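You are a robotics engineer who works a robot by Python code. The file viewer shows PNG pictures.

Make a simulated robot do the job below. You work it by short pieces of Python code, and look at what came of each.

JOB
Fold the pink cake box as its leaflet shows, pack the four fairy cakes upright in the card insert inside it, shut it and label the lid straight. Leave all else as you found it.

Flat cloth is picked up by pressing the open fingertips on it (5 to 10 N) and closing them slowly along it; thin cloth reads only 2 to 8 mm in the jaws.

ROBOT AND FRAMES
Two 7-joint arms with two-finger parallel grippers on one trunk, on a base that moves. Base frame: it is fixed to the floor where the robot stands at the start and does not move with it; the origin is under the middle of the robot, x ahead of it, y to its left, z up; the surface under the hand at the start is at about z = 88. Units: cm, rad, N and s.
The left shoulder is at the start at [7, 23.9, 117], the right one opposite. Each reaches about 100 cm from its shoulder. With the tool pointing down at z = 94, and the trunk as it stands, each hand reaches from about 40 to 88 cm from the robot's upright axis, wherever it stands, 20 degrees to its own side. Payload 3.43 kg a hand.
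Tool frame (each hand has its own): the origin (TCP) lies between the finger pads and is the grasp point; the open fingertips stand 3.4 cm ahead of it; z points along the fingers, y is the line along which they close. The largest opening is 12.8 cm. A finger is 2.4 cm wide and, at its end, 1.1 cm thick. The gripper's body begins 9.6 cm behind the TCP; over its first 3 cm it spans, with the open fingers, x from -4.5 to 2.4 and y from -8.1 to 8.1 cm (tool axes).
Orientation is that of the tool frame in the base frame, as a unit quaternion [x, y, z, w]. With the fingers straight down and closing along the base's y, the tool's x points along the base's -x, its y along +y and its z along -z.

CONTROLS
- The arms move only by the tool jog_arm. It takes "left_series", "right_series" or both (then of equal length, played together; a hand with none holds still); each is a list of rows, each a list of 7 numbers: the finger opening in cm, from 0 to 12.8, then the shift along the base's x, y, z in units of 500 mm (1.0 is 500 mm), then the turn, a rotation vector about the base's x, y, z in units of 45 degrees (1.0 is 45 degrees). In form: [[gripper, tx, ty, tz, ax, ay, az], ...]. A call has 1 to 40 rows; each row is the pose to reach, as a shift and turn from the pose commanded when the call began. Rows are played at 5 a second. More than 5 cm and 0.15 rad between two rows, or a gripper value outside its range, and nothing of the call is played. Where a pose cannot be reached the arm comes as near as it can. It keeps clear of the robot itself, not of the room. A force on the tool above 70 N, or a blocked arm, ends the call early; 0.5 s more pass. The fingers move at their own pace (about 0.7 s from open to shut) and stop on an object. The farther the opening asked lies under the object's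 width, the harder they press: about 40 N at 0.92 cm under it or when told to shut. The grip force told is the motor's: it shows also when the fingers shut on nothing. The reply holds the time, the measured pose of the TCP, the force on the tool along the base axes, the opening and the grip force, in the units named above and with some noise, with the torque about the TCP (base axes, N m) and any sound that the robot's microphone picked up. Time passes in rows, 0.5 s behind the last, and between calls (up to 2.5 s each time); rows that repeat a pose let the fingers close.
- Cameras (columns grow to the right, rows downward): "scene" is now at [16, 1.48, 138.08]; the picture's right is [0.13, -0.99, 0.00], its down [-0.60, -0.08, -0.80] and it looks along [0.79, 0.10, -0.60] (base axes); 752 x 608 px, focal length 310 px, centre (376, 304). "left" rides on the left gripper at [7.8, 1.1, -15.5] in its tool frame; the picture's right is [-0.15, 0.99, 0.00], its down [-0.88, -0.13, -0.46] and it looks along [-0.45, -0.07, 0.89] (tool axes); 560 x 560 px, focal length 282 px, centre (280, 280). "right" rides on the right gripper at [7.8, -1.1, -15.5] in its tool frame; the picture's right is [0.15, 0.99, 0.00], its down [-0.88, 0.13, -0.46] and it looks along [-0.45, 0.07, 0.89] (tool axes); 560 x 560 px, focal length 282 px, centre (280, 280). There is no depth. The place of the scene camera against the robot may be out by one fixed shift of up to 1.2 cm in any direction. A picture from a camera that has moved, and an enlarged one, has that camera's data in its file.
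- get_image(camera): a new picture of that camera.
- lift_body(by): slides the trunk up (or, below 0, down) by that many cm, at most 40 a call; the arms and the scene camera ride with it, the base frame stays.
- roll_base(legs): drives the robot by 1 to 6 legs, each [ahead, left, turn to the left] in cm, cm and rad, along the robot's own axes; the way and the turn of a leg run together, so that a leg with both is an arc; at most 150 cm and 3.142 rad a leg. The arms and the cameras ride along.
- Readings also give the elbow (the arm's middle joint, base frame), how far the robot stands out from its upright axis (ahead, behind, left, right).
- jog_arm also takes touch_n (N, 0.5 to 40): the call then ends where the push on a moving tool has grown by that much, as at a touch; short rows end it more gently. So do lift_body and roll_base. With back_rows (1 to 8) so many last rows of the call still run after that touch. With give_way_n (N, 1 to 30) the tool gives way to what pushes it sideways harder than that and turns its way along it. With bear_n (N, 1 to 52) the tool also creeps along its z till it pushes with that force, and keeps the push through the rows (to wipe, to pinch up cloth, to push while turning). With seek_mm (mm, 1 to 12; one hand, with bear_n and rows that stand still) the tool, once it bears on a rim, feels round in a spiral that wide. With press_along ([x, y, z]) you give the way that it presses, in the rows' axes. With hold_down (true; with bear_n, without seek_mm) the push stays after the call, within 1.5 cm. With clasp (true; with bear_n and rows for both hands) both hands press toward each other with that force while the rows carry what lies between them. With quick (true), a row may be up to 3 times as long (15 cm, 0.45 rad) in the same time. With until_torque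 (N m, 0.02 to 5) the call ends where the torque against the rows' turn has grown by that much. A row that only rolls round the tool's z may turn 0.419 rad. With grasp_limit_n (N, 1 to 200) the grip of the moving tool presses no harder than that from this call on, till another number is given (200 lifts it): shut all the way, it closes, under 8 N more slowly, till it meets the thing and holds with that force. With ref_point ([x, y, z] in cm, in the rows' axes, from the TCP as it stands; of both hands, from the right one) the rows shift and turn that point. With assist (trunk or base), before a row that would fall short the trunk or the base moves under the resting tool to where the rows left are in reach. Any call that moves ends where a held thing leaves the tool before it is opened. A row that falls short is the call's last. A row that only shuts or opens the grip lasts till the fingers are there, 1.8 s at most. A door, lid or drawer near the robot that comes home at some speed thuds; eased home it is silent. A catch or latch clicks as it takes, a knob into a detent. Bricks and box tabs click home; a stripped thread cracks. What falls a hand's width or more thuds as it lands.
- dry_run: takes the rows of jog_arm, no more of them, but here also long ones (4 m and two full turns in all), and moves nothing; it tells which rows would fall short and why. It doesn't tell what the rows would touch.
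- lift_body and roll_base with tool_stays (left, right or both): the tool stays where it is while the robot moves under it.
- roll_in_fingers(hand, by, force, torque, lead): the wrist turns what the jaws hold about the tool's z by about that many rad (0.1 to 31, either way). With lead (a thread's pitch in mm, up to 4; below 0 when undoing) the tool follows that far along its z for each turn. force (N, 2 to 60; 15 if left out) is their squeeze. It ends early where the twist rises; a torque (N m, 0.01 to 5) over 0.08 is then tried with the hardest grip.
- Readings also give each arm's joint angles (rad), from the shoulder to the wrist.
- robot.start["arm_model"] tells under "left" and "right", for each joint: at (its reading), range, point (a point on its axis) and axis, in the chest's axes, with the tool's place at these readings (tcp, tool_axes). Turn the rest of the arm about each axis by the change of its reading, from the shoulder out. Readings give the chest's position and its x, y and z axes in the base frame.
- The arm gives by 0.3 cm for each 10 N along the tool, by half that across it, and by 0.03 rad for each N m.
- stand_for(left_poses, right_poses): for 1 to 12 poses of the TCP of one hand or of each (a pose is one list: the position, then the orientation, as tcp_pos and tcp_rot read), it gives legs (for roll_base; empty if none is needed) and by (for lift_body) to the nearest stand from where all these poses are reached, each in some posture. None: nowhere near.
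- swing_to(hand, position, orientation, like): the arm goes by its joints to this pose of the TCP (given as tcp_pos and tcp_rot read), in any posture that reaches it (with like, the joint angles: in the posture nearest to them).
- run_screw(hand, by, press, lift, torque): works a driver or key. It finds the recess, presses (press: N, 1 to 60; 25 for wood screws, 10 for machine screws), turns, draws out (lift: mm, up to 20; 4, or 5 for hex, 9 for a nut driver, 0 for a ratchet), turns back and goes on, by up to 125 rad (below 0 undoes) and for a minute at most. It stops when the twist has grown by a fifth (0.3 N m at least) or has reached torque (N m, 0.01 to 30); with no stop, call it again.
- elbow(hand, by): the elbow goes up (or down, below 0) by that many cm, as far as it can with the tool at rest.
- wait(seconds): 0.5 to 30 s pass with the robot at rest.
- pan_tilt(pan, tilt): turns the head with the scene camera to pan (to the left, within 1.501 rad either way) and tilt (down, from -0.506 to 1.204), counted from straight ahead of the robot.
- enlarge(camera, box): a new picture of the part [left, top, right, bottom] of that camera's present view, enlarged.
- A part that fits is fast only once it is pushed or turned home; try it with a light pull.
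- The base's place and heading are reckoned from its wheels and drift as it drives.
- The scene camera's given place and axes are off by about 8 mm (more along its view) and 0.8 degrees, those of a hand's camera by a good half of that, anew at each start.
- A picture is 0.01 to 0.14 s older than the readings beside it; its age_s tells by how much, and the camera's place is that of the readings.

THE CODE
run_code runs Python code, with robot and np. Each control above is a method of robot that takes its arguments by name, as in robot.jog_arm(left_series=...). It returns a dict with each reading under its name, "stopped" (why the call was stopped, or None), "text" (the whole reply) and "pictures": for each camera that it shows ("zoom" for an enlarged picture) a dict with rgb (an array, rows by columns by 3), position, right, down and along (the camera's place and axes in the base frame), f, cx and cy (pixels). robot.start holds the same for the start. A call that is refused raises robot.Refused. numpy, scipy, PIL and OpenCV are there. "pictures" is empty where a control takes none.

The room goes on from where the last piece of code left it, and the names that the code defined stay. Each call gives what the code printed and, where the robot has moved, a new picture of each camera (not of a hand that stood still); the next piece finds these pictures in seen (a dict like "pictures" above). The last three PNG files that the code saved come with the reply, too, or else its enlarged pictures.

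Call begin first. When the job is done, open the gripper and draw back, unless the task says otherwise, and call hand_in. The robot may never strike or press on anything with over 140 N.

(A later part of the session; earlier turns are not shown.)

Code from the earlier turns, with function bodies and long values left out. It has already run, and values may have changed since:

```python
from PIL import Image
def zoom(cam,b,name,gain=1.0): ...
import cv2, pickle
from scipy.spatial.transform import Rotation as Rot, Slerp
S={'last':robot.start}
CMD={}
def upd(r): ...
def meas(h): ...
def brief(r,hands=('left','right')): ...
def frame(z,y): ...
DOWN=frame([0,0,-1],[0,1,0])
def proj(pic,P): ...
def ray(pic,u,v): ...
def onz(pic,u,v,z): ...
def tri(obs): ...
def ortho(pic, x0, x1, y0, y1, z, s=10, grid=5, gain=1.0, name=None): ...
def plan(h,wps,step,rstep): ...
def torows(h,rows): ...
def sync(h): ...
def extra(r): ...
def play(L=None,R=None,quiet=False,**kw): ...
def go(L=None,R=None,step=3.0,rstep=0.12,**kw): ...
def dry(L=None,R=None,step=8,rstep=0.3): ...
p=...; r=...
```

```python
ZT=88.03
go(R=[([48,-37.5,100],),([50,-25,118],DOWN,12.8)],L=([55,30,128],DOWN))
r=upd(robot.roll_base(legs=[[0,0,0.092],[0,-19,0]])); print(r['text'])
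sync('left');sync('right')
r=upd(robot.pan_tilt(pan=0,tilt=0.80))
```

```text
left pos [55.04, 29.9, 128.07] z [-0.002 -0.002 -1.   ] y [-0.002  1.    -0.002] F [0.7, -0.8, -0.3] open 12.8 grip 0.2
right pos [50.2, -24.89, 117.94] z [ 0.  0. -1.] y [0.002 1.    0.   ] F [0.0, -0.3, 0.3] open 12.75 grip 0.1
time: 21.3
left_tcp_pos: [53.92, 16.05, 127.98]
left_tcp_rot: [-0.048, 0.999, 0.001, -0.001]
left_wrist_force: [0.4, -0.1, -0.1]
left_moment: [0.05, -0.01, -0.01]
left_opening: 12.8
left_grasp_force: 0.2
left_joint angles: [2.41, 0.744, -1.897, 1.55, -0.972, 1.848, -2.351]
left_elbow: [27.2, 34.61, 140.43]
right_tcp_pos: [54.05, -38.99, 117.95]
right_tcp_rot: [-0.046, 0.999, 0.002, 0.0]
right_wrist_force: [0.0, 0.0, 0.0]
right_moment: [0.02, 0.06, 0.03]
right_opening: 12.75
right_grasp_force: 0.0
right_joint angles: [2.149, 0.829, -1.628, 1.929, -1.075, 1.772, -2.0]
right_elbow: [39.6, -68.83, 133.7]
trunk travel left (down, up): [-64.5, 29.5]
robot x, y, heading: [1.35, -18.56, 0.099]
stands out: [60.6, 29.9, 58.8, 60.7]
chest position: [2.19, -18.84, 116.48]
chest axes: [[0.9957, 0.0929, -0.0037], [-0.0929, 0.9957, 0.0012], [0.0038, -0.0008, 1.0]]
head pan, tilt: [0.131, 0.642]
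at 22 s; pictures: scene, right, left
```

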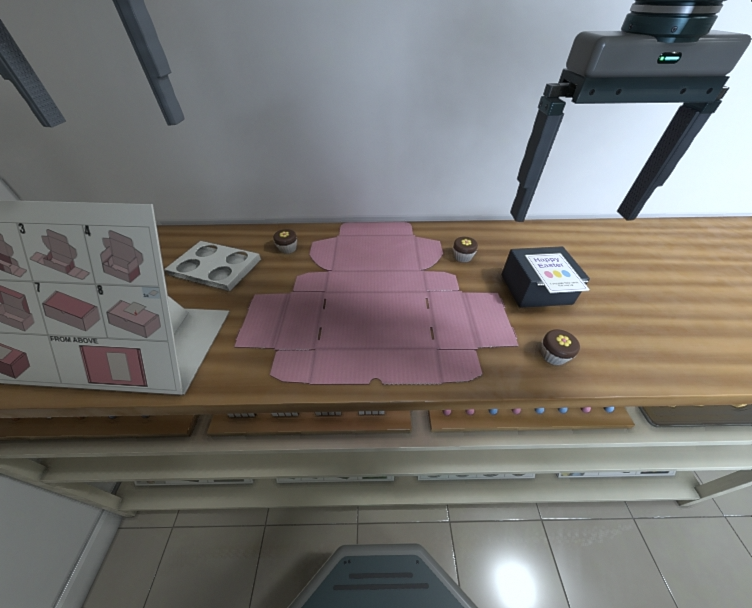

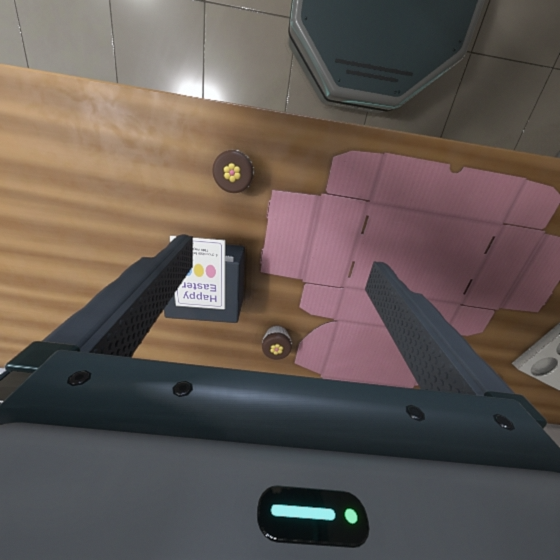

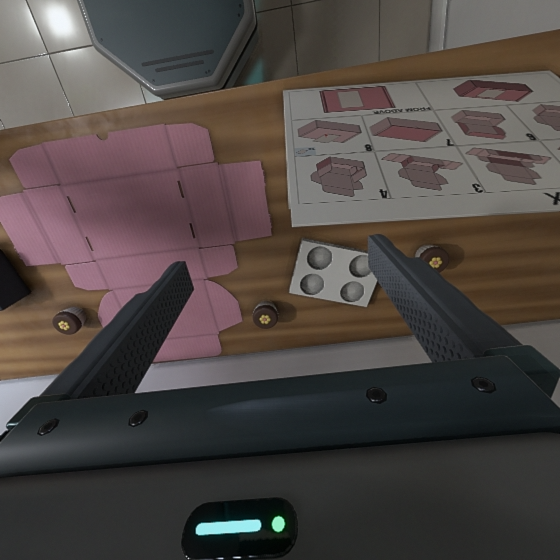

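```python
from scipy import ndimage as ndi
TH=0.092
RW=Rot.from_rotvec([0,0,TH])
def Rz(a): return Rot.from_rotvec([0,0,a])
def Ry(a): return Rot.from_rotvec([0,a,0])
def Rx(a): return Rot.from_rotvec([a,0,0])
sc=robot.get_image(camera='scene')['pictures']['scene']
PT={}
for n,(u,v) in dict(sFL=(320.5,333),sBL=(325,304),sFR=(432,333),sBR=(428,303)).items(): PT[n]=onz(sc,u,v,88.3)
for n,(u,v) in dict(cA=(565,341.5),cB=(467,242),cC=(285,234.5)).items(): PT[n]=onz(sc,u,v,93)
print({k:np.round(v,1) for k,v in PT.items()})
def detect(cam,pic,n):
    uv=proj(pic,PT[n])[0]
    H,W=pic['rgb'].shape[:2]
    d=(PT[n]-np.array(pic['position']))@np.array(pic['along'])
    hw=max(22,3.2*pic['f']/d)
    if not(hw<uv[0]<W-hw and hw<uv[1]<(H-hw if cam=='scene' else 345-hw/2)): return None
    z=robot.enlarge(camera=cam,box=[int(uv[0]-hw),int(uv[1]-hw),int(uv[0]+hw),int(uv[1]+hw)])['pictures']['zoom']
    a=cv2.GaussianBlur(z['rgb'].astype(np.float32),(0,0),1.5)
    sc_=z['f']/d
    c=proj(z,PT[n])[0]
    if n[0]=='s':
        med=np.median(a[...,2]); m=a[...,2]<0.68*med
        lab,k=ndi.label(m); best=None
        for i in range(1,k+1):
            yy,xx=np.nonzero(lab==i); ar=len(yy)/sc_**2
            if 0.3<ar<2.2 and xx.min()>0 and yy.min()>0 and xx.max()<a.shape[1]-1 and yy.max()<a.shape[0]-1:
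                e=np.hypot(xx.mean()-c[0],yy.mean()-c[1])/sc_
                if e<2 and (best is None or e<best[0]): best=(e,xx.mean()+.5,yy.mean()+.5,ar)
    else:
        m=(a[...,1]>1.5*a[...,2])&(a[...,1]>0.8*a[...,0])&(a[...,0]>0.55*a[...,0].max())
        m=ndi.binary_fill_holes(ndi.binary_closing(m,iterations=int(0.15*sc_)+1))
        lab,k=ndi.label(m); best=None
        for i in range(1,k+1):
            yy,xx=np.nonzero(lab==i); ar=len(yy)/sc_**2
            if 1.2<ar<7:
                e=np.hypot(xx.mean()-c[0],yy.mean()-c[1])/sc_
                if e<2 and (best is None or e<best[0]): best=(e,xx.mean()+.5,yy.mean()+.5,ar)
    if best is None: return None
    meta={k:np.array(v) for k,v in z.items() if k!='rgb'}
    return dict(cam=cam,n=n,pic=meta,u=best[1],v=best[2],ar=best[3])
OBS=[]
def collect(cam):
    pic=robot.get_image(camera=cam)['pictures'][cam]
    got=[]
    for n in PT:
        o=detect(cam,pic,n)
        if o: OBS.append(o); got.append((n,round(o['ar'],2)))
    print(cam,got)
for c in ('scene','left','right'): collect(c)
for p,R in [([60,-22,108],RW*DOWN),([66,-24,102],Rz(0.8)*DOWN),([58,-20,100],Rz(-0.5)*DOWN),([62,-28,110],RW*Ry(-0.4)*DOWN),([58,-26,104],RW*Rx(0.5)*Ry(-0.3)*DOWN),([72,-24,112],RW*DOWN)]:
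    go(R=(p,R,12.8),quiet=True); upd(robot.wait(seconds=0.5)); collect('right')
go(R=([54,-42,115],RW*DOWN))
Image.fromarray(sc['rgb']).save('a.png')
```

```text
{'sFL': array([53.9, -2.9, 88.3]), 'sBL': array([61.8, -2.1, 88.3]), 'sFR': array([ 55.9, -24.7,  88.3]), 'sBR': array([ 64.2, -24.1,  88.3]), 'cA': array([ 52.4, -46.8,  93. ]), 'cB': array([ 80.9, -33.2,  93. ]), 'cC': array([79.9, 11.1, 93. ])}
scene [('sFL', np.float64(1.19)), ('sBL', np.float64(1.12)), ('sFR', np.float64(1.21)), ('sBR', np.float64(1.11)), ('cA', np.float64(3.01)), ('cB', np.float64(2.23)), ('cC', np.float64(2.12))]
left [('sFL', np.float64(1.59)), ('sBL', np.float64(1.51)), ('sFR', np.float64(1.5)), ('sBR', np.float64(1.41)), ('cB', np.float64(2.94)), ('cC', np.float64(2.93))]
right [('sFL', np.float64(1.34)), ('sBL', np.float64(1.31)), ('sFR', np.float64(1.5)), ('sBR', np.float64(1.39)), ('cA', np.float64(3.85))]
right [('sFL', np.float64(1.49)), ('sBL', np.float64(1.4)), ('sFR', np.float64(1.7)), ('sBR', np.float64(1.53))]
right [('sFL', np.float64(1.18)), ('sFR', np.float64(1.68)), ('sBR', np.float64(1.56)), ('cB', np.float64(3.47))]
right [('sFL', np.float64(1.73)), ('sBL', np.float64(1.56)), ('sFR', np.float64(1.57)), ('sBR', np.float64(1.39))]
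right [('sBL', np.float64(1.41)), ('sFR', np.float64(1.93)), ('sBR', np.float64(1.56)), ('cB', np.float64(2.61)), ('cC', np.float64(2.31))]
right [('sFL', np.float64(0.99)), ('sBL', np.float64(0.86)), ('sFR', np.float64(1.56)), ('sBR', np.float64(1.28))]
right [('sFL', np.float64(1.69)), ('sBL', np.float64(1.57)), ('sFR', np.float64(1.92)), ('sBR', np.float64(1.74)), ('cB', np.float64(3.08)), ('cC', np.float64(2.98))]
right pos [54.04, -41.87, 115.14] z [ 0.    -0.002 -1.   ] y [-0.09   0.996 -0.002] F [-0.9, -0.6, 0.1] open 12.75 grip 0.1
at 41 s; pictures: scene, right, a.png
```

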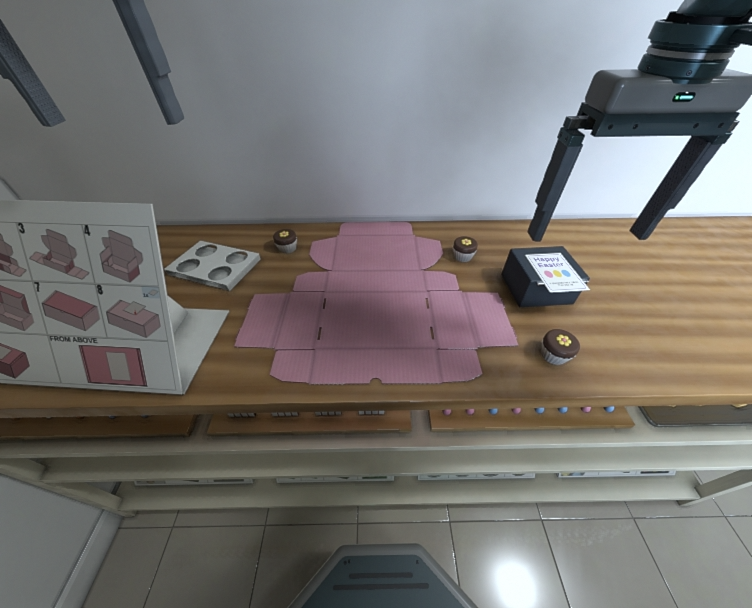

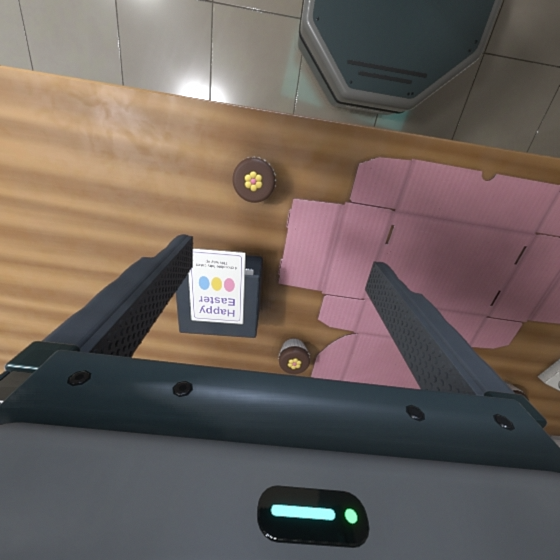

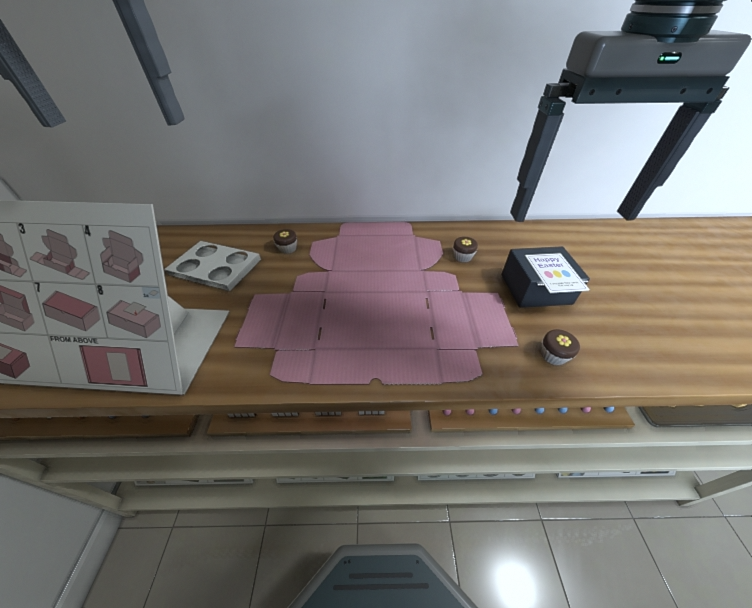

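```python
AM=robot.start['arm_model']
def fk(h,q,r=None):
    r=r or S['last']; m=AM[h]
    Rm=np.eye(3); t=np.zeros(3); pts=[]
    for i in range(7):
        p=np.array(m['point'][i]); a=np.array(m['axis'][i]); a=a/np.linalg.norm(a)
        pts.append(Rm@p+t)
        Ri=Rot.from_rotvec(a*(q[i]-m['at'][i])).as_matrix()
        t=Rm@(p-Ri@p)+t; Rm=Rm@Ri
    pts.append(Rm@np.array(m['tcp'])+t)
    C=np.array(r['chest axes']).T; c=np.array(r['chest position'])
    return np.array([C@p+c for p in pts]), C@Rm@np.array(m['tool_axes']).T
LEAF=np.array([np.array([39.3,16.6,88])*(1-a)+np.array([54.3,17.1,114.8])*a+[0,b,0] for a in np.linspace(0,1,30) for b in np.linspace(0,43,44)])
def segd(P,a,b):
    t=np.clip((P-a)@(b-a)/((b-a)@(b-a)),0,1); return np.linalg.norm(P-a-np.outer(t,b-a),axis=1).min()
def leafclear():
    r=S['last']; pts,_=fk('left',r['left_joint angles'])
    return [round(segd(LEAF,pts[i],pts[j]),1) for i,j in ((1,3),(3,5),(5,7))]
print(fk('left',S['last']['left_joint angles'])[0].round(1),S['last']['left_tcp_pos'],leafclear())
for p,R in [([56,-8,124],RW*DOWN),([60,-10,112],RW*DOWN),([62,-12,104],Rz(-0.6)*DOWN),([58,-12,102],Rz(0.6)*DOWN),([62,-10,112],RW*Ry(-0.4)*DOWN),([70,-12,114],RW*DOWN),([60,-14,114],RW*Rx(-0.4)*Ry(-0.2)*DOWN)]:
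    go(L=(p,R,12.8),quiet=True); upd(robot.wait(seconds=0.5)); collect('left'); print(leafclear(),S['last']['left_elbow'])
go(L=([54,0,122],RW*DOWN))
```

```text
[[  7.2  -2.  116.4]
 [  6.5   5.6 116.5]
 [ 11.9  14.8 123.5]
 [ 27.1  34.4 140.8]
 [ 36.4  30.1 145.5]
 [ 53.3  16.  151.8]
 [ 53.3  16.  146.3]
 [ 53.3  16.  128.2]] [53.78, 16.15, 128.0] [np.float64(37.6), np.float64(34.5), np.float64(13.5)]
left [('sFL', np.float64(1.67)), ('sBL', np.float64(1.56)), ('sFR', np.float64(1.58)), ('sBR', np.float64(1.47)), ('cA', np.float64(3.73)), ('cC', np.float64(3.06))]
[np.float64(34.0), np.float64(33.5), np.float64(27.0)] [36.33, 19.62, 144.35]
left [('sFL', np.float64(1.71)), ('sBL', np.float64(1.56)), ('sFR', np.float64(1.62)), ('sBR', np.float64(1.48))]
[np.float64(27.7), np.float64(25.8), np.float64(27.7)] [40.81, 18.37, 139.3]
left [('sFL', np.float64(1.88)), ('sBL', np.float64(1.73)), ('sFR', np.float64(1.35)), ('sBR', np.float64(1.34))]
[np.float64(20.2), np.float64(19.0), np.float64(30.1)] [44.81, 17.05, 132.36]
left [('sFL', np.float64(1.33)), ('sBL', np.float64(1.35)), ('sFR', np.float64(1.7)), ('sBR', np.float64(1.51))]
[np.float64(25.0), np.float64(22.2), np.float64(29.5)] [42.81, 16.64, 136.66]
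left [('sBL', np.float64(1.68)), ('sFR', np.float64(1.95)), ('sBR', np.float64(1.61)), ('cB', np.float64(2.6)), ('cC', np.float64(1.34))]
[np.float64(32.1), np.float64(28.7), np.float64(28.0)] [37.78, 18.85, 142.53]
left [('sFL', np.float64(1.94)), ('sBL', np.float64(1.76)), ('sFR', np.float64(1.85)), ('sBR', np.float64(1.68)), ('cB', np.float64(3.17)), ('cC', np.float64(2.43))]
[np.float64(24.7), np.float64(24.6), np.float64(32.8)] [44.68, 10.86, 136.27]
left [('sFL', np.float64(2.14)), ('sBL', np.float64(1.8)), ('sFR', np.float64(1.62)), ('sBR', np.float64(1.43)), ('cA', np.float64(3.22)), ('cB', np.float64(2.39)), ('cC', np.float64(2.94))]
[np.float64(28.7), np.float64(25.0), np.float64(28.8)] [38.32, 24.63, 138.39]
left pos [53.92, 0.18, 122.04] z [ 0.    -0.004 -1.   ] y [-0.086  0.996 -0.004] F [0.6, 0.1, -0.1] open 12.8 grip 0.0
at 60 s; pictures: scene, left, 161_zoom.png, 162_zoom.png, 163_zoom.png
```

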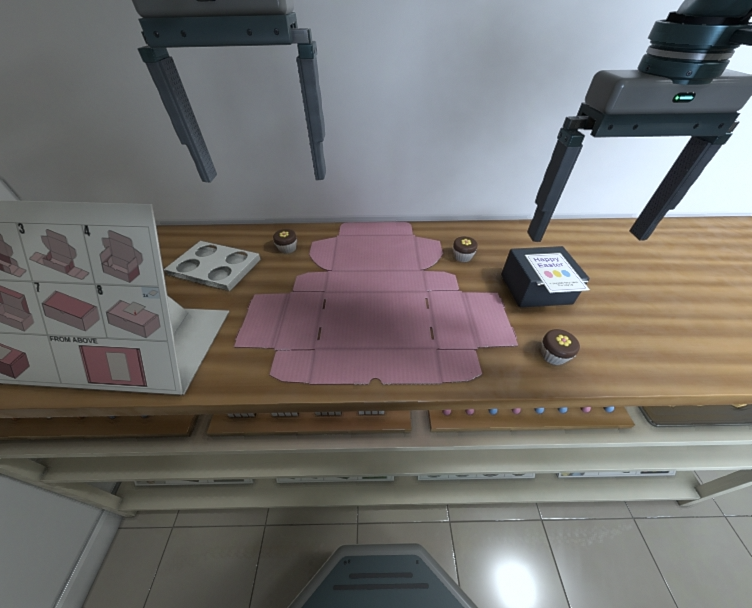

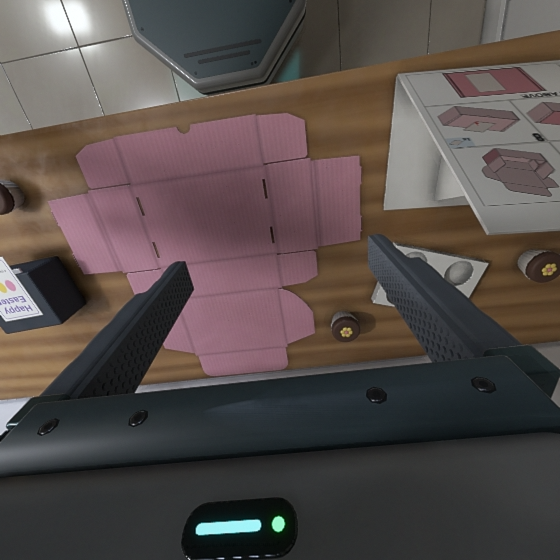

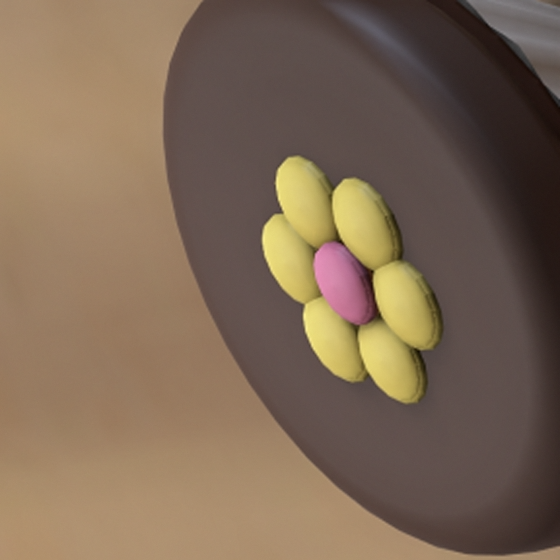

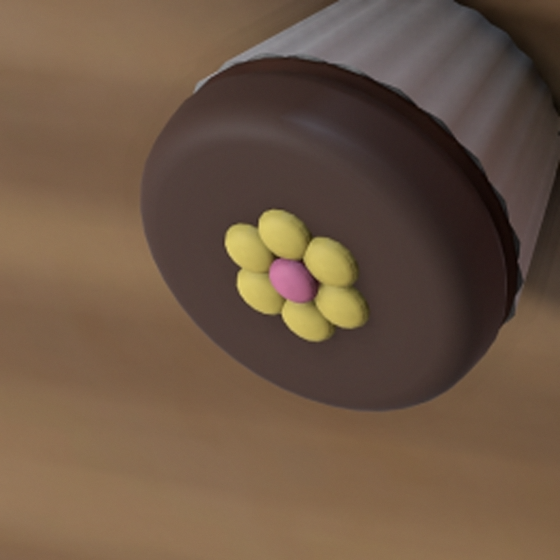

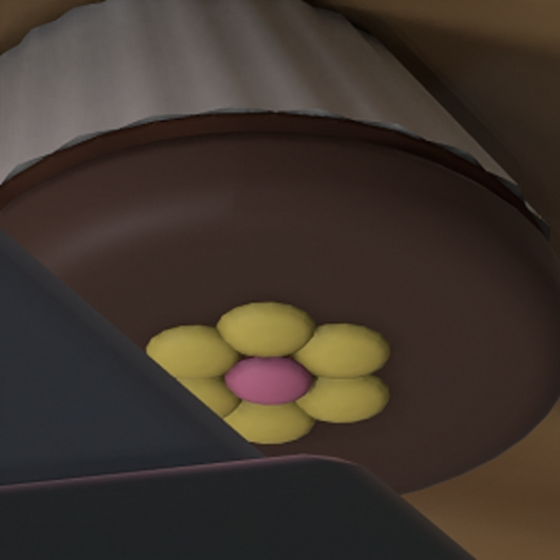

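```python
from scipy.optimize import least_squares
collect('scene')
names=list(PT); cams=['scene','left','right']
def corr(pic,c):
    A=np.c_[pic['right'],pic['down'],pic['along']]
    q=dict(pic); q['position']=np.array(pic['position'])+A@c[:3]
    B=A@Rot.from_rotvec(c[3:6]).as_matrix()
    q['right'],q['down'],q['along']=B[:,0],B[:,1],B[:,2]
    return q
def resid(x,prior=True):
    C={c:x[6*i:6*i+6] for i,c in enumerate(cams)}
    P={n:x[18+3*i:21+3*i] for i,n in enumerate(names)}
    out=[]
    for o in OBS:
        q=corr(o['pic'],C[o['cam']]); uv=proj(q,P[o['n']])[0]
        d=(P[o['n']]-q['position'])@q['along']
        out+=list((uv-[o['u'],o['v']])*d/q['f']/0.08)
    if prior:
        for c in cams:
            k=1 if c=='scene' else .55
            out+=list(C[c][:3]/(0.8*k))+list(C[c][3:]/(0.014*k))
        for n in names:
            if n[0]=='s': out.append((P[n][2]-88.3)/0.1)
        out+=[(P['cA'][2]-P['cB'][2])/.1,(P['cA'][2]-P['cC'][2])/.1]
    return np.array(out)
x0=np.r_[np.zeros(18),np.concatenate([PT[n] for n in names])]
sol=least_squares(resid,x0,loss='soft_l1')
CAL={c:sol.x[6*i:6*i+6] for i,c in enumerate(cams)}
for c in cams: print(c,CAL[c].round(4))
for i,n in enumerate(names): PT[n]=sol.x[18+3*i:21+3*i]; print(n,PT[n].round(2))
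e=np.linalg.norm(resid(sol.x,False).reshape(-1,2),axis=1)*0.08
print(np.round(e,2)); print(np.median(e))
def shot(cam,box=None):
    if box is None: p=robot.get_image(camera=cam)['pictures'][cam]
    else: p=robot.enlarge(camera=cam,box=[int(b) for b in box])['pictures']['zoom']
    return corr(p,CAL[cam])
def save(p,name,gain=1.0):
    a=p['rgb'] if isinstance(p,dict) else p
    Image.fromarray(np.clip(a*float(gain),0,255).astype(np.uint8)).save(name)
c0=np.mean([PT[n] for n in names[:4]],axis=0)
dy=(PT['sFL']+PT['sBL']-PT['sFR']-PT['sBR'])/2; print(c0,np.linalg.norm(dy),np.arctan2(-dy[0],dy[1]),np.linalg.norm(PT['sFL']-PT['sBL']),np.linalg.norm(PT['sFR']-PT['sBR']))
BOX=[np.array([c0[0],c0[1],ZT]),np.arctan2(-dy[0],dy[1])]
def B(x,y,z): return BOX[0]+Rz(BOX[1]).apply([x,y,z])
def Bi(p): return Rz(-BOX[1]).apply(np.array(p)-BOX[0])
def inbox(pic):
    q=dict(pic); q['position']=Bi(pic['position'])
    for k in ('right','down','along'): q[k]=Rz(-BOX[1]).apply(pic[k])
    return q
z=shot('scene',[225,200,530,400])
ortho(inbox(z),-22,42,-32,32,0.27,s=15,grid=2,name='a.png',gain=1.2);
ortho(inbox(shot('left',[40,90,380,390])),-22,42,-32,32,0.27,s=15,grid=2,name='b.png',gain=1.5);
```

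```text
scene [('sFL', np.float64(1.2)), ('sBL', np.float64(1.13)), ('sFR', np.float64(1.2)), ('sBR', np.float64(1.1)), ('cA', np.float64(3.01)), ('cB', np.float64(2.23)), ('cC', np.float64(2.12))]
scene [-0.3406  0.3909  0.23   -0.0013  0.0017  0.0153]
left [ 0.5463 -0.4142  0.136   0.0062 -0.0071 -0.0047]
right [-0.3238  0.0196  0.1552  0.0169  0.002  -0.    ]
sFL [53.36 -2.55 88.25]
sBL [61.43 -1.89 88.17]
sFR [ 55.09 -24.35  88.23]
sBR [ 63.16 -23.71  88.2 ]
cA [ 51.83 -46.3   92.3 ]
cB [ 80.34 -33.11  92.3 ]
cC [80.77 11.61 92.21]
[0.01 0.01 0.01 0.02 0.03 0.01 0.02 0.1  0.08 0.1  0.09 0.03 0.05 0.03
 0.04 0.03 0.02 0.08 0.08 0.1  0.08 0.09 0.13 0.16 0.16 0.11 0.1  0.05
 0.12 0.1  0.08 0.14 0.1  0.1  0.11 0.1  0.15 0.06 0.02 0.06 0.07 0.06
 0.06 0.09 0.08 0.06 0.06 0.08 0.08 0.12 0.1  0.15 0.15 0.15 0.16 0.13
 0.13 0.2  0.16 0.17 0.03 0.03 0.02 0.1  0.18 0.14 0.11 0.3  0.09 0.09
 0.12 0.12 0.16 0.22 0.14 0.12 0.13 0.09 0.05 0.05 0.08 0.01 0.01 0.
 0.02 0.03 0.01 0.02]
0.08686899450094183
[ 58.25883069 -13.12533113  88.21173507] 21.881538256359093 0.07890319428631898 8.102820951760783 8.096340147704064
at 60 s; pictures: a.png, b.png
```

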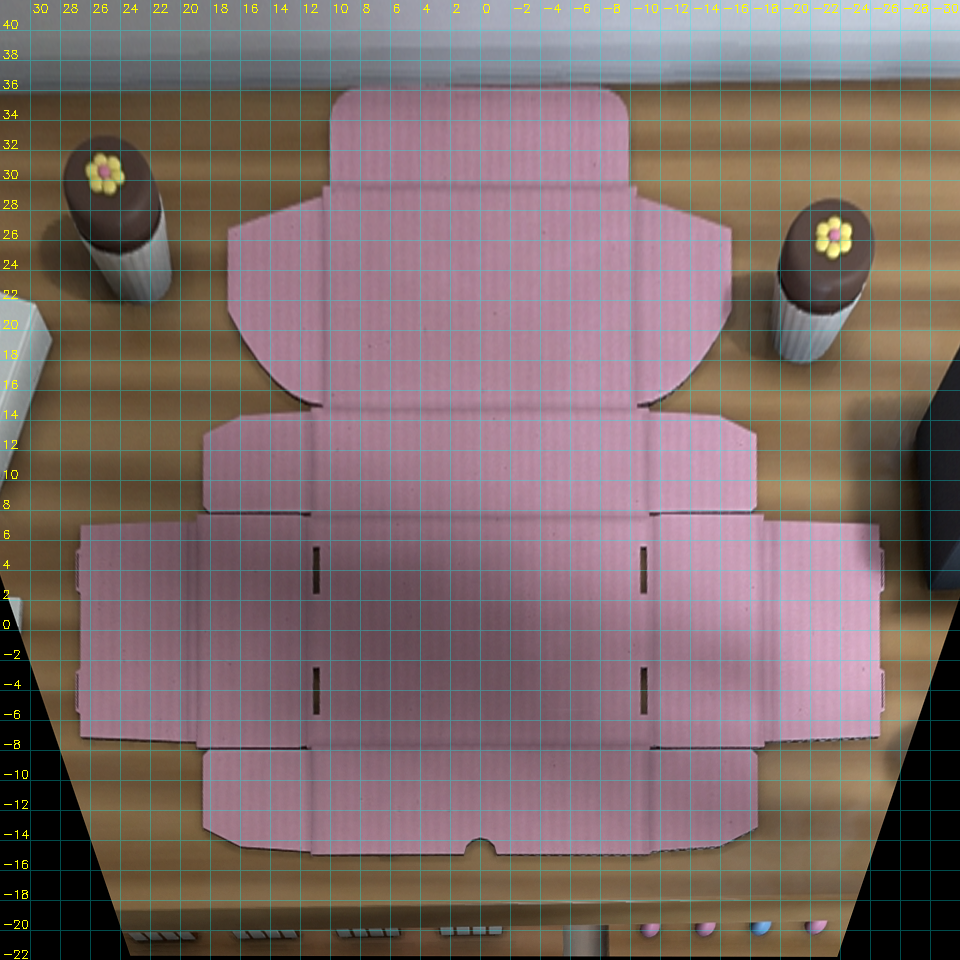

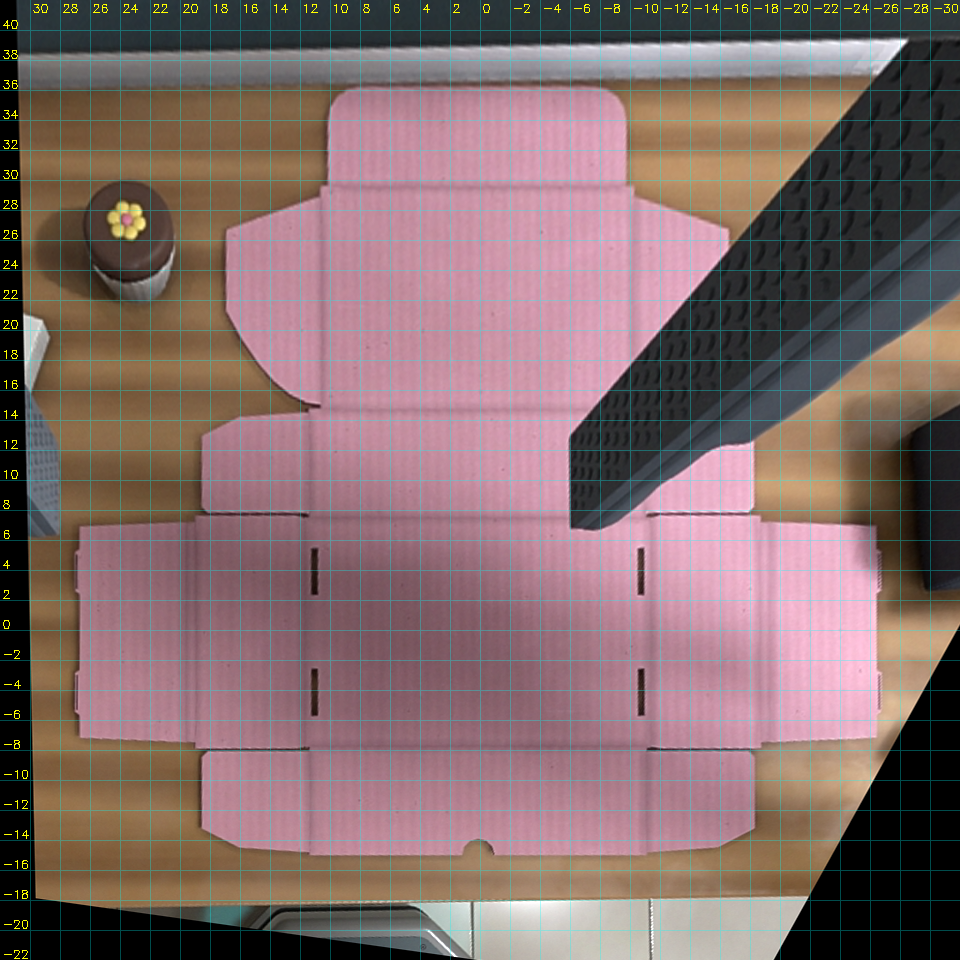

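```python
def ORI(yaw=0,lx=0,ly=0):
    """yaw (deg) about z; lx: top of hand leans to +x (deg); ly: top leans to +y (deg); box frame"""
    return Rz(BOX[1])*Ry(np.radians(lx))*Rx(-np.radians(ly))*Rz(np.radians(yaw))*DOWN
def TP(x,y,z,R,g=None,off=(0,0,3.4)):
    return (B(x,y,z)-R.apply(off),R,g)
def tip(h):
    p,R=meas(h); return Bi(p+R.apply([0,0,3.4])).round(2)
print(S['last']['left_joint angles'],S['last']['right_joint angles'])
for yaw in (0,-90,90):
    print('L yaw',yaw); dry(L=TP(2,6,0.5,ORI(yaw)))
for yaw in (0,-90,90):
    print('R yaw',yaw); dry(R=TP(-16,-5,0.5,ORI(yaw)))
for yaw in (0,-90,90):
    print('R far yaw',yaw); dry(R=TP(30,-5,0.5,ORI(yaw)))
zoom('scene',[500,120,720,260],'a.png',1.6);
zoom('scene',[130,0,350,190],'b.png',1.6);
```

```text
[2.346, 0.525, -1.88, 1.71, -0.908, 1.595, -2.058] [2.149, 0.908, -1.693, 1.979, -1.115, 1.737, -2.051]
L yaw 0
every row is in reach
L yaw -90
left hand would fall short: row 5, 6 (row 5: joint 7 at its end (1 is at the shoulder); short by 2.2 cm and 0.105 rad; another posture of the arm reaches the last pose; with assist the robot looks for a place from which the rows are in reach)
L yaw 90
every row is in reach
R yaw 0
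every row is in reach
R yaw -90
every row is in reach
R yaw 90
every row is in reach
R far yaw 0
right hand would fall short: row 7 (row 7: the arm is stretched; short by 5.9 cm and 0.0 rad; no clear posture reaches the last pose from here; it does with the base 20.0 cm ahead and 0.0 to the left; it does with the tool turned by [0.035, -0.524, 0.0] rad about the base axes; with assist the robot looks for a place from which the rows are in reach)
R far yaw -90
right hand would fall short: row 7 (row 7: the arm is stretched; short by 6.0 cm and 0.175 rad; no clear posture reaches the last pose from here; it does with the base 20.0 cm ahead and 0.0 to the left; it does with the tool turned by [0.035, -0.524, 0.0] rad about the base axes; with assist the robot looks for a place from which the rows are in reach)
R far yaw 90
right hand would fall short: row 4, 5, 6, 7 (row 4: joint 7 at its end (1 is at the shoulder); short by 2.5 cm and 0.087 rad; no clear posture reaches the last pose from here; it does with the base 20.0 cm ahead and 0.0 to the left; it does with the tool turned by [0.035, -0.524, 0.0] rad about the base axes; with assist the robot looks for a place from which the rows are in reach)
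at 60 s; pictures: scene, a.png, b.png
```

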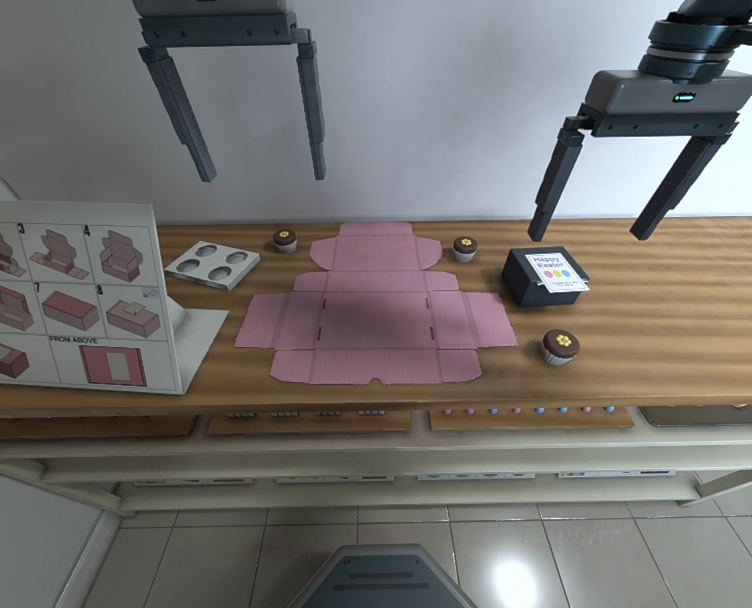

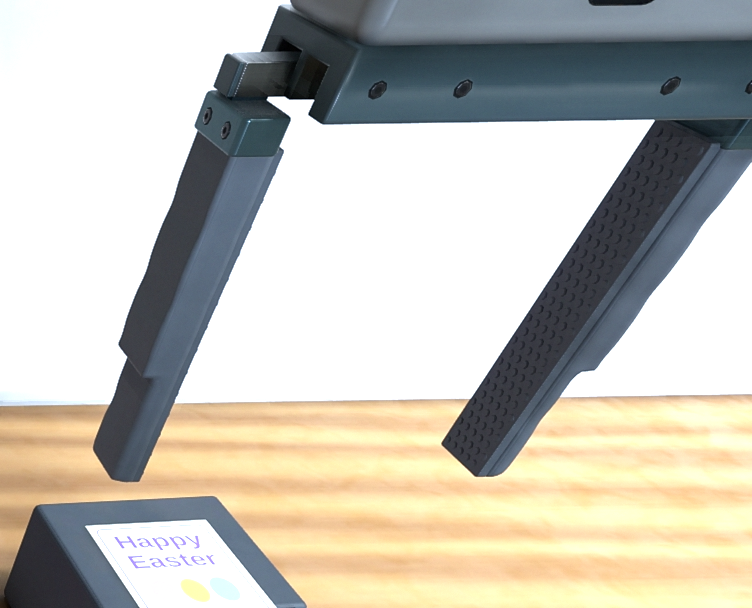

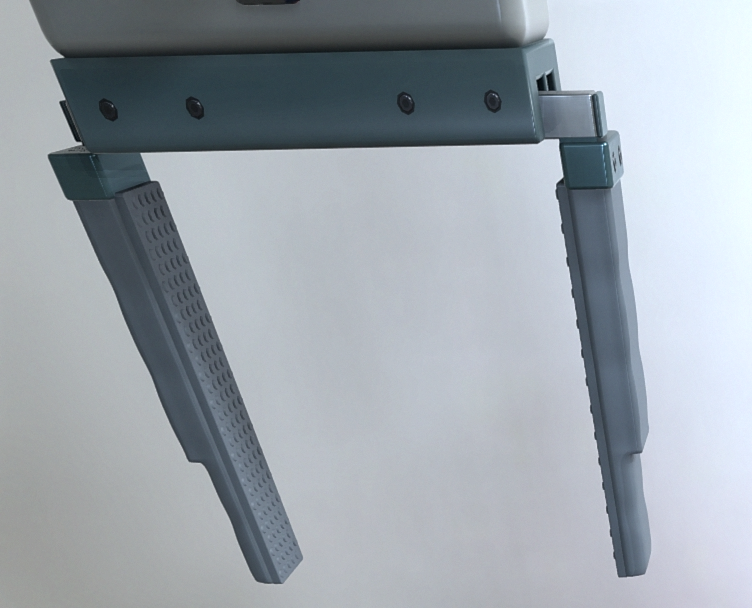

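```python
RL=ORI(-65,0,0)
go(L=[TP(2.5,7.5,12,RL,5.0),TP(2.5,7.5,1.2,RL,5.0)])
r=go(L=TP(2.5,7.5,-0.6,RL),step=0.2,touch_n=3); print(tip('left'),leafclear(),r['left_joint angles'])
r=go(L=[(CMD['left'][0]+[0,0,-0.7],)]*3,step=0.3); print(tip('left'))
RR=ORI(90)
go(R=[TP(-9.3,-7,12,RR,12.8),TP(-9.3,-7,2,RR,12.8)])
print(tip('right'),S['last']['right_joint angles'])
```

```text
| the left forearm leant on something, up to 30 N | hardest press of base, trunk or arm so far: 32 N
left pos [60.23, -5.23, 92.29] z [-0.007 -0.005 -1.   ] y [ 0.872  0.49  -0.009] F [-0.5, 0.9, -1.4] open 4.98 grip 0.0
  | hardest press of base, trunk or arm so far: 32 N | stopped in row 8 (left hand): the force on the tool changed by as much as was asked; the commanded pose now lies on the row's line, as far along as the tool got
left pos [60.11, -5.35, 91.66] z [-0.004 -0.002 -1.   ] y [ 0.868  0.496 -0.004] F [-1.1, 1.1, 1.7] open 4.98 grip 0.0
STOPPED: stopped in row 8 (left hand): the force on the tool changed by as much as was asked; the commanded pose now lies on the row's line, as far along as the tool got
[2.44 7.6  0.23] [np.float64(8.9), np.float64(5.1), np.float64(23.2)] [1.569, 0.45, -1.587, 1.759, -1.576, 1.553, -2.983]
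  | hardest press of base, trunk or arm so far: 32 N
  ! left off by 0.68 cm 0.006 rad
left pos [60.09, -5.39, 91.64] z [-0.    -0.004 -1.   ] y [ 0.87   0.492 -0.002] F [-1.2, 1.0, 14.5] open 4.99 grip 0.1
[2.43 7.55 0.21]
  | right hand out of reach, approached as far as the arm can: row 15 (row 15: joint 6, 7 at its end (1 is at the shoulder); short by 1.8 cm and 0.0 rad) | hardest press of base, trunk or arm so far: 32 N
  ! right off by 6.86 cm 0.008 rad
right pos [49.46, -20.84, 100.29] z [-0.001  0.001 -1.   ] y [-0.998 -0.071  0.001] F [-0.4, 0.3, 0.6] open 12.75 grip 0.0
[-9.38 -6.99  8.86] [1.388, 0.384, -1.103, 2.105, -1.518, 1.998, -2.998]
at 71 s; hardest press of base, trunk or arm so far: 32 N; pictures: scene, right, left
```

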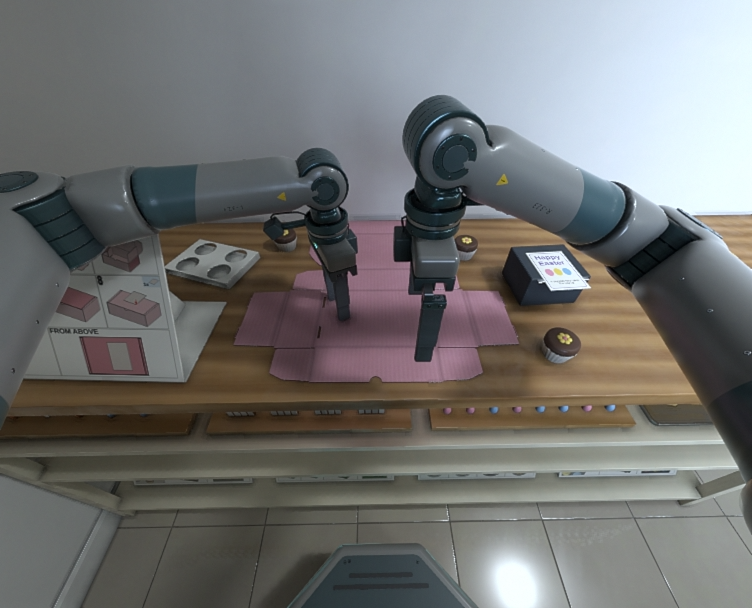

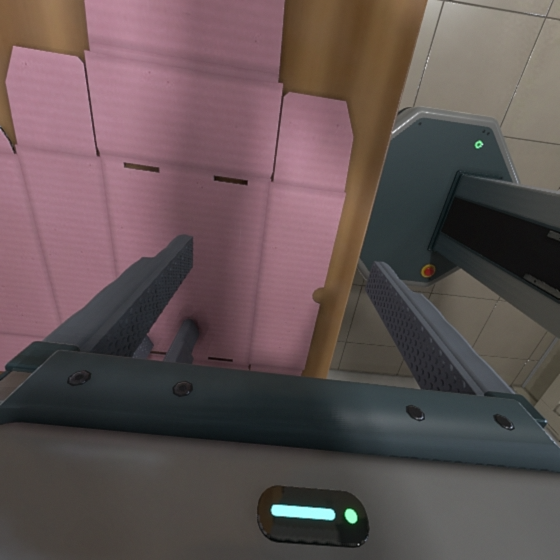

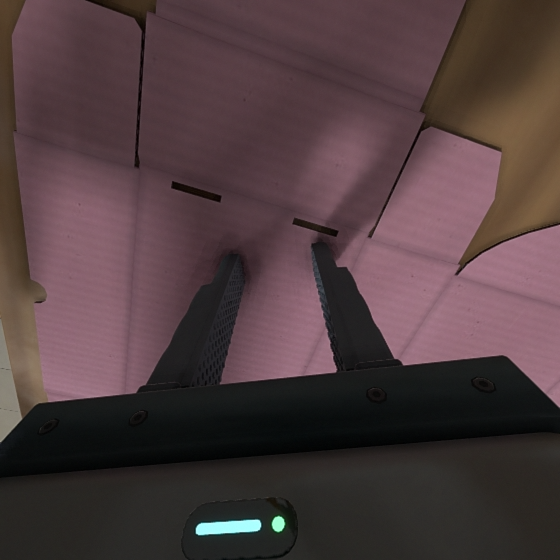

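```python
print(S['last']['left_elbow'])
sync('right')
for i in range(5):
    r=go(L=(CMD['left'][0]+[0,0,3],Rz(0.2)*CMD['left'][1]),step=1.5,quiet=True); print(r['left_elbow'],leafclear())
go(L=TP(0,8,28,ORI(0)),R=TP(-2,-25,25,ORI(0)))
print(S['last']['left_elbow'],leafclear())
sc2=shot('scene')
sc1=corr(sc,CAL['scene'])
ortho(sc1,30,70,5,45,ZT,s=15,grid=2,name='a.png',gain=1.4);ortho(sc2,30,70,5,45,ZT,s=15,grid=2,name='b.png',gain=1.4);
```

```text
[44.82, 24.79, 116.21]
  | hardest press of base, trunk or arm so far: 32 N
[44.8, 24.84, 117.01] [np.float64(9.3), np.float64(5.6), np.float64(23.1)]
  | hardest press of base, trunk or arm so far: 32 N
[44.64, 24.74, 118.72] [np.float64(10.2), np.float64(6.9), np.float64(23.1)]
  | hardest press of base, trunk or arm so far: 32 N
[44.65, 24.94, 120.37] [np.float64(11.2), np.float64(8.6), np.float64(23.0)]
  | hardest press of base, trunk or arm so far: 32 N
[44.57, 24.6, 123.16] [np.float64(13.0), np.float64(11.0), np.float64(23.0)]
  | hardest press of base, trunk or arm so far: 32 N
[44.22, 24.37, 125.12] [np.float64(14.5), np.float64(13.1), np.float64(22.9)]
  | hardest press of base, trunk or arm so far: 32 N
left pos [57.53, -5.18, 119.5] z [ 0.  0. -1.] y [-0.068  0.998  0.   ] F [0.2, 0.4, 0.6] open 5.0 grip 0.0
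right pos [58.26, -38.2, 116.54] z [-0.002 -0.004 -1.   ] y [-0.078  0.997 -0.004] F [0.4, -0.1, 1.0] open 12.75 grip 0.1
[40.81, 23.46, 135.29] [np.float64(24.7), np.float64(24.5), np.float64(23.1)]
at 82 s; hardest press of base, trunk or arm so far: 32 N; pictures: scene, right, left, a.png, b.png
```

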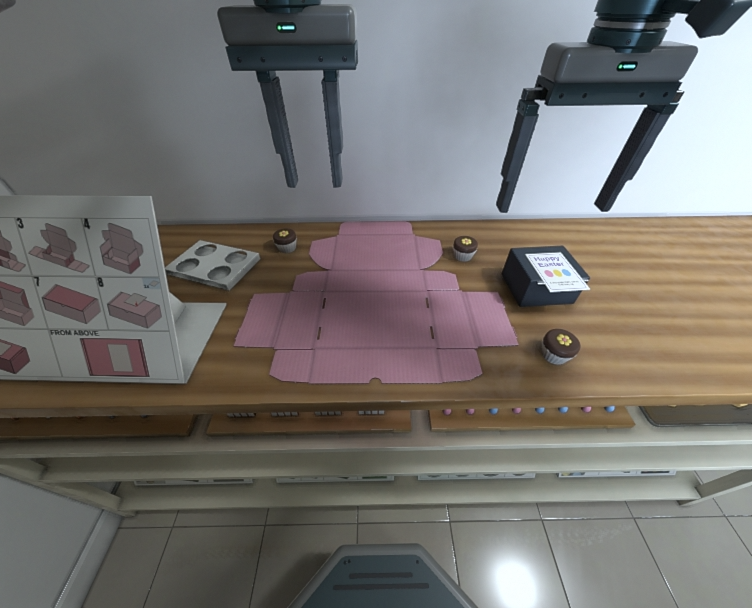

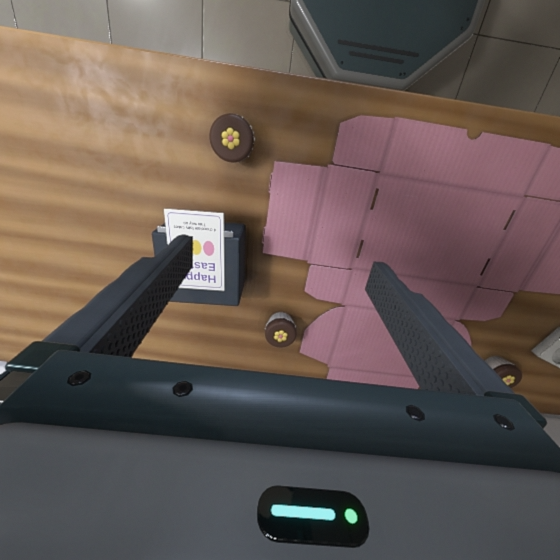

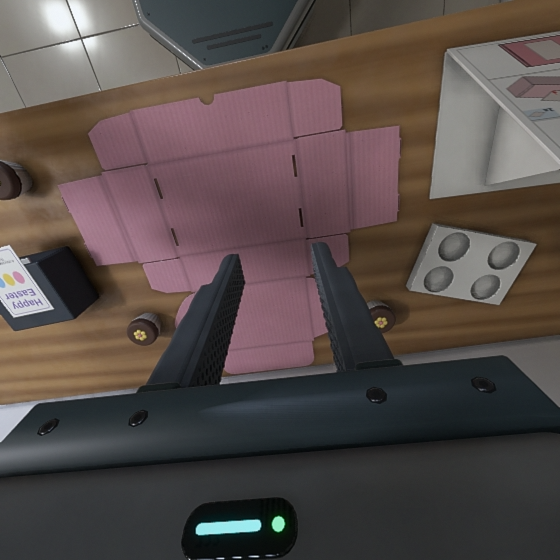

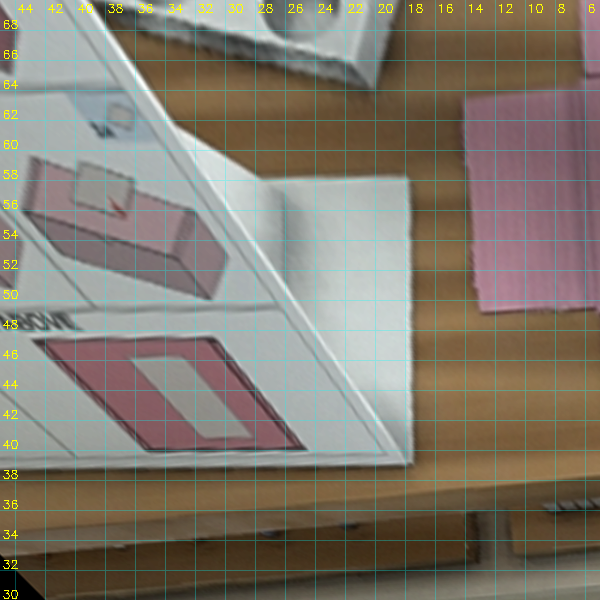

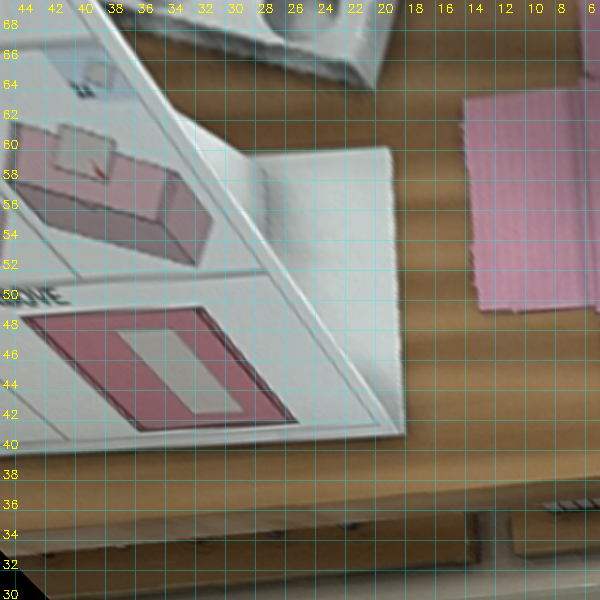

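```python
lt=shot('left')
print(onz(sc2,186.5,382.5,ZT), )
LEAF=np.array([np.array([41.0,18.6,88])*(1-a)+np.array([56.0,19.4,114.8])*a+np.array([-0.05,1,0])*b for a in np.linspace(0,1,30) for b in np.linspace(0,43,44)])
print(proj(sc2,[56,19.4,114.8]))
def leafclear():
    r=S['last']; pts,_=fk('left',r['left_joint angles'])
    return [float(round(segd(LEAF,pts[i],pts[j]),1)) for i,j in ((1,3),(3,5),(5,7))]
def extra(r):
    keys=('time','left_','right_','trunk travel','robot x','stands out','chest','head pan','left joints allow','right joints allow','at ','hardest press of base, trunk or arm so far: 32 N')
    return [l for l in r['text'].split('\n') if l.strip() and not l.startswith(keys)]
class Guard(Exception): pass
def play(L=None,R=None,quiet=False,chunk=None,minclear=11,**kw):
    n=max(len(L or []),len(R or []))
    seq={}
    for h,s in (('left',L),('right',R)):
        if s: seq[h]=list(s)+[s[-1]]*(n-len(s))
    r=None; i=0
    while i<n:
        k=chunk or 40
        if 'left' in seq:   # limit the left hand's travel per call by its clearance to the leaflet
            room=max(2.0,min(leafclear())-9); acc=0; pp,RRp=CMD['left'][0],CMD['left'][1]; j=0
            for e in seq['left'][i:i+k]:
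                acc+=np.linalg.norm(e[0]-pp)+22*(e[1]*RRp.inv()).magnitude(); pp,RRp=e[0],e[1]
                if acc>room and j>0: break
                j+=1
            k=j
        c0=min(leafclear())
        args={h+'_series':torows(h,s[i:i+k]) for h,s in seq.items()}
        r=upd(robot.jog_arm(**args,**kw))
        ex=extra(r)
        if ex: print('  |',' | '.join(ex))
        bad=False
        for h,s in seq.items():
            e=s[i:i+k][-1]
            p,Rm=meas(h)
            if r['stopped'] or 'bear_n' in kw or 'give_way_n' in kw:
                sync(h); CMD[h][2]=e[2]
            else:
                CMD[h]=[np.array(e[0]),e[1],e[2]]
                d=np.linalg.norm(p-e[0]); a=(Rm*e[1].inv()).magnitude()
                if d>1.0 or a>0.05: print('  ! %s off by %.2f cm %.3f rad'%(h,d,a))
                if d>2 or a>0.15 or any('out of reach' in l and h in l for l in ex): bad=True; sync(h)
        c=min(leafclear())
        if c<minclear and c<c0-0.2: brief(r,list(seq)); raise Guard('left arm %.1f cm from leaflet, elbow %s'%(c,r['left_elbow']))
        if bad: brief(r,list(seq)); raise Guard('fell short')
        if r['stopped']: break
        i+=k
    if not quiet: brief(r,list(seq))
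    return r
def brief(r,hands=('left','right')):
    for h in hands:
        R=(Rz(-BOX[1])*Rot.from_quat(r[h+'_tcp_rot'])).as_matrix()
        t=Bi(r[h+'_tcp_pos'])+3.4*R[:,2]
        print(h,'tip',t.round(2),'z',np.round(R[:,2],2),'y',np.round(R[:,1],2),'F',Rz(-BOX[1]).apply(r[h+'_wrist_force']).round(1),'open',r[h+'_opening'],'grip',r[h+'_grasp_force'],'q',np.round(r[h+'_joint angles'],1),('leaf %s'%leafclear()) if h=='left' else '')
r=upd(robot.lift_body(by=16)); sync('left');sync('right'); brief(r)
upd(robot.pan_tilt(pan=0,tilt=0.92))
RL=ORI(0)
go(L=[TP(4.5,3,12,RL,10.0),TP(4.5,3,1.2,RL,10.0)]); print(S['last']['left_elbow'],S['last']['chest position'])
```

```text
[41.21477506 18.05210561 88.03      ]
[[145.1746657  193.48766321]]
left tip [1.000e-02 8.000e+00 4.405e+01] z [-0.  0. -1.] y [0.01 1.   0.  ] F [-0.1  0.9  0.2] open 5.0 grip 0.1 q [ 2.1  0.4 -1.6  1.6 -1.1  1.8 -1.9] leaf [39.5, 39.7, 32.4]
right tip [ -1.82 -24.96  41.1 ] z [-0. -0. -1.] y [ 0.  1. -0.] F [0.5 0.3 0.1] open 12.75 grip 0.1 q [ 2.1  0.8 -1.6  1.8 -1.1  1.8 -2.1] 
left tip [4.43 2.98 1.45] z [ 0.    0.01 -1.  ] y [-0.01  1.    0.01] F [-0.6 -0.5  0.8] open 10.04 grip 0.0 q [ 1.5  0.3 -1.9  1.6 -1.7  1.3 -1.8] leaf [15.4, 13.7, 30.1]
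[47.49, 18.66, 127.59] [2.32, -18.8, 131.52]
at 90 s; hardest press of base, trunk or arm so far: 32 N; pictures: scene, right, left
```

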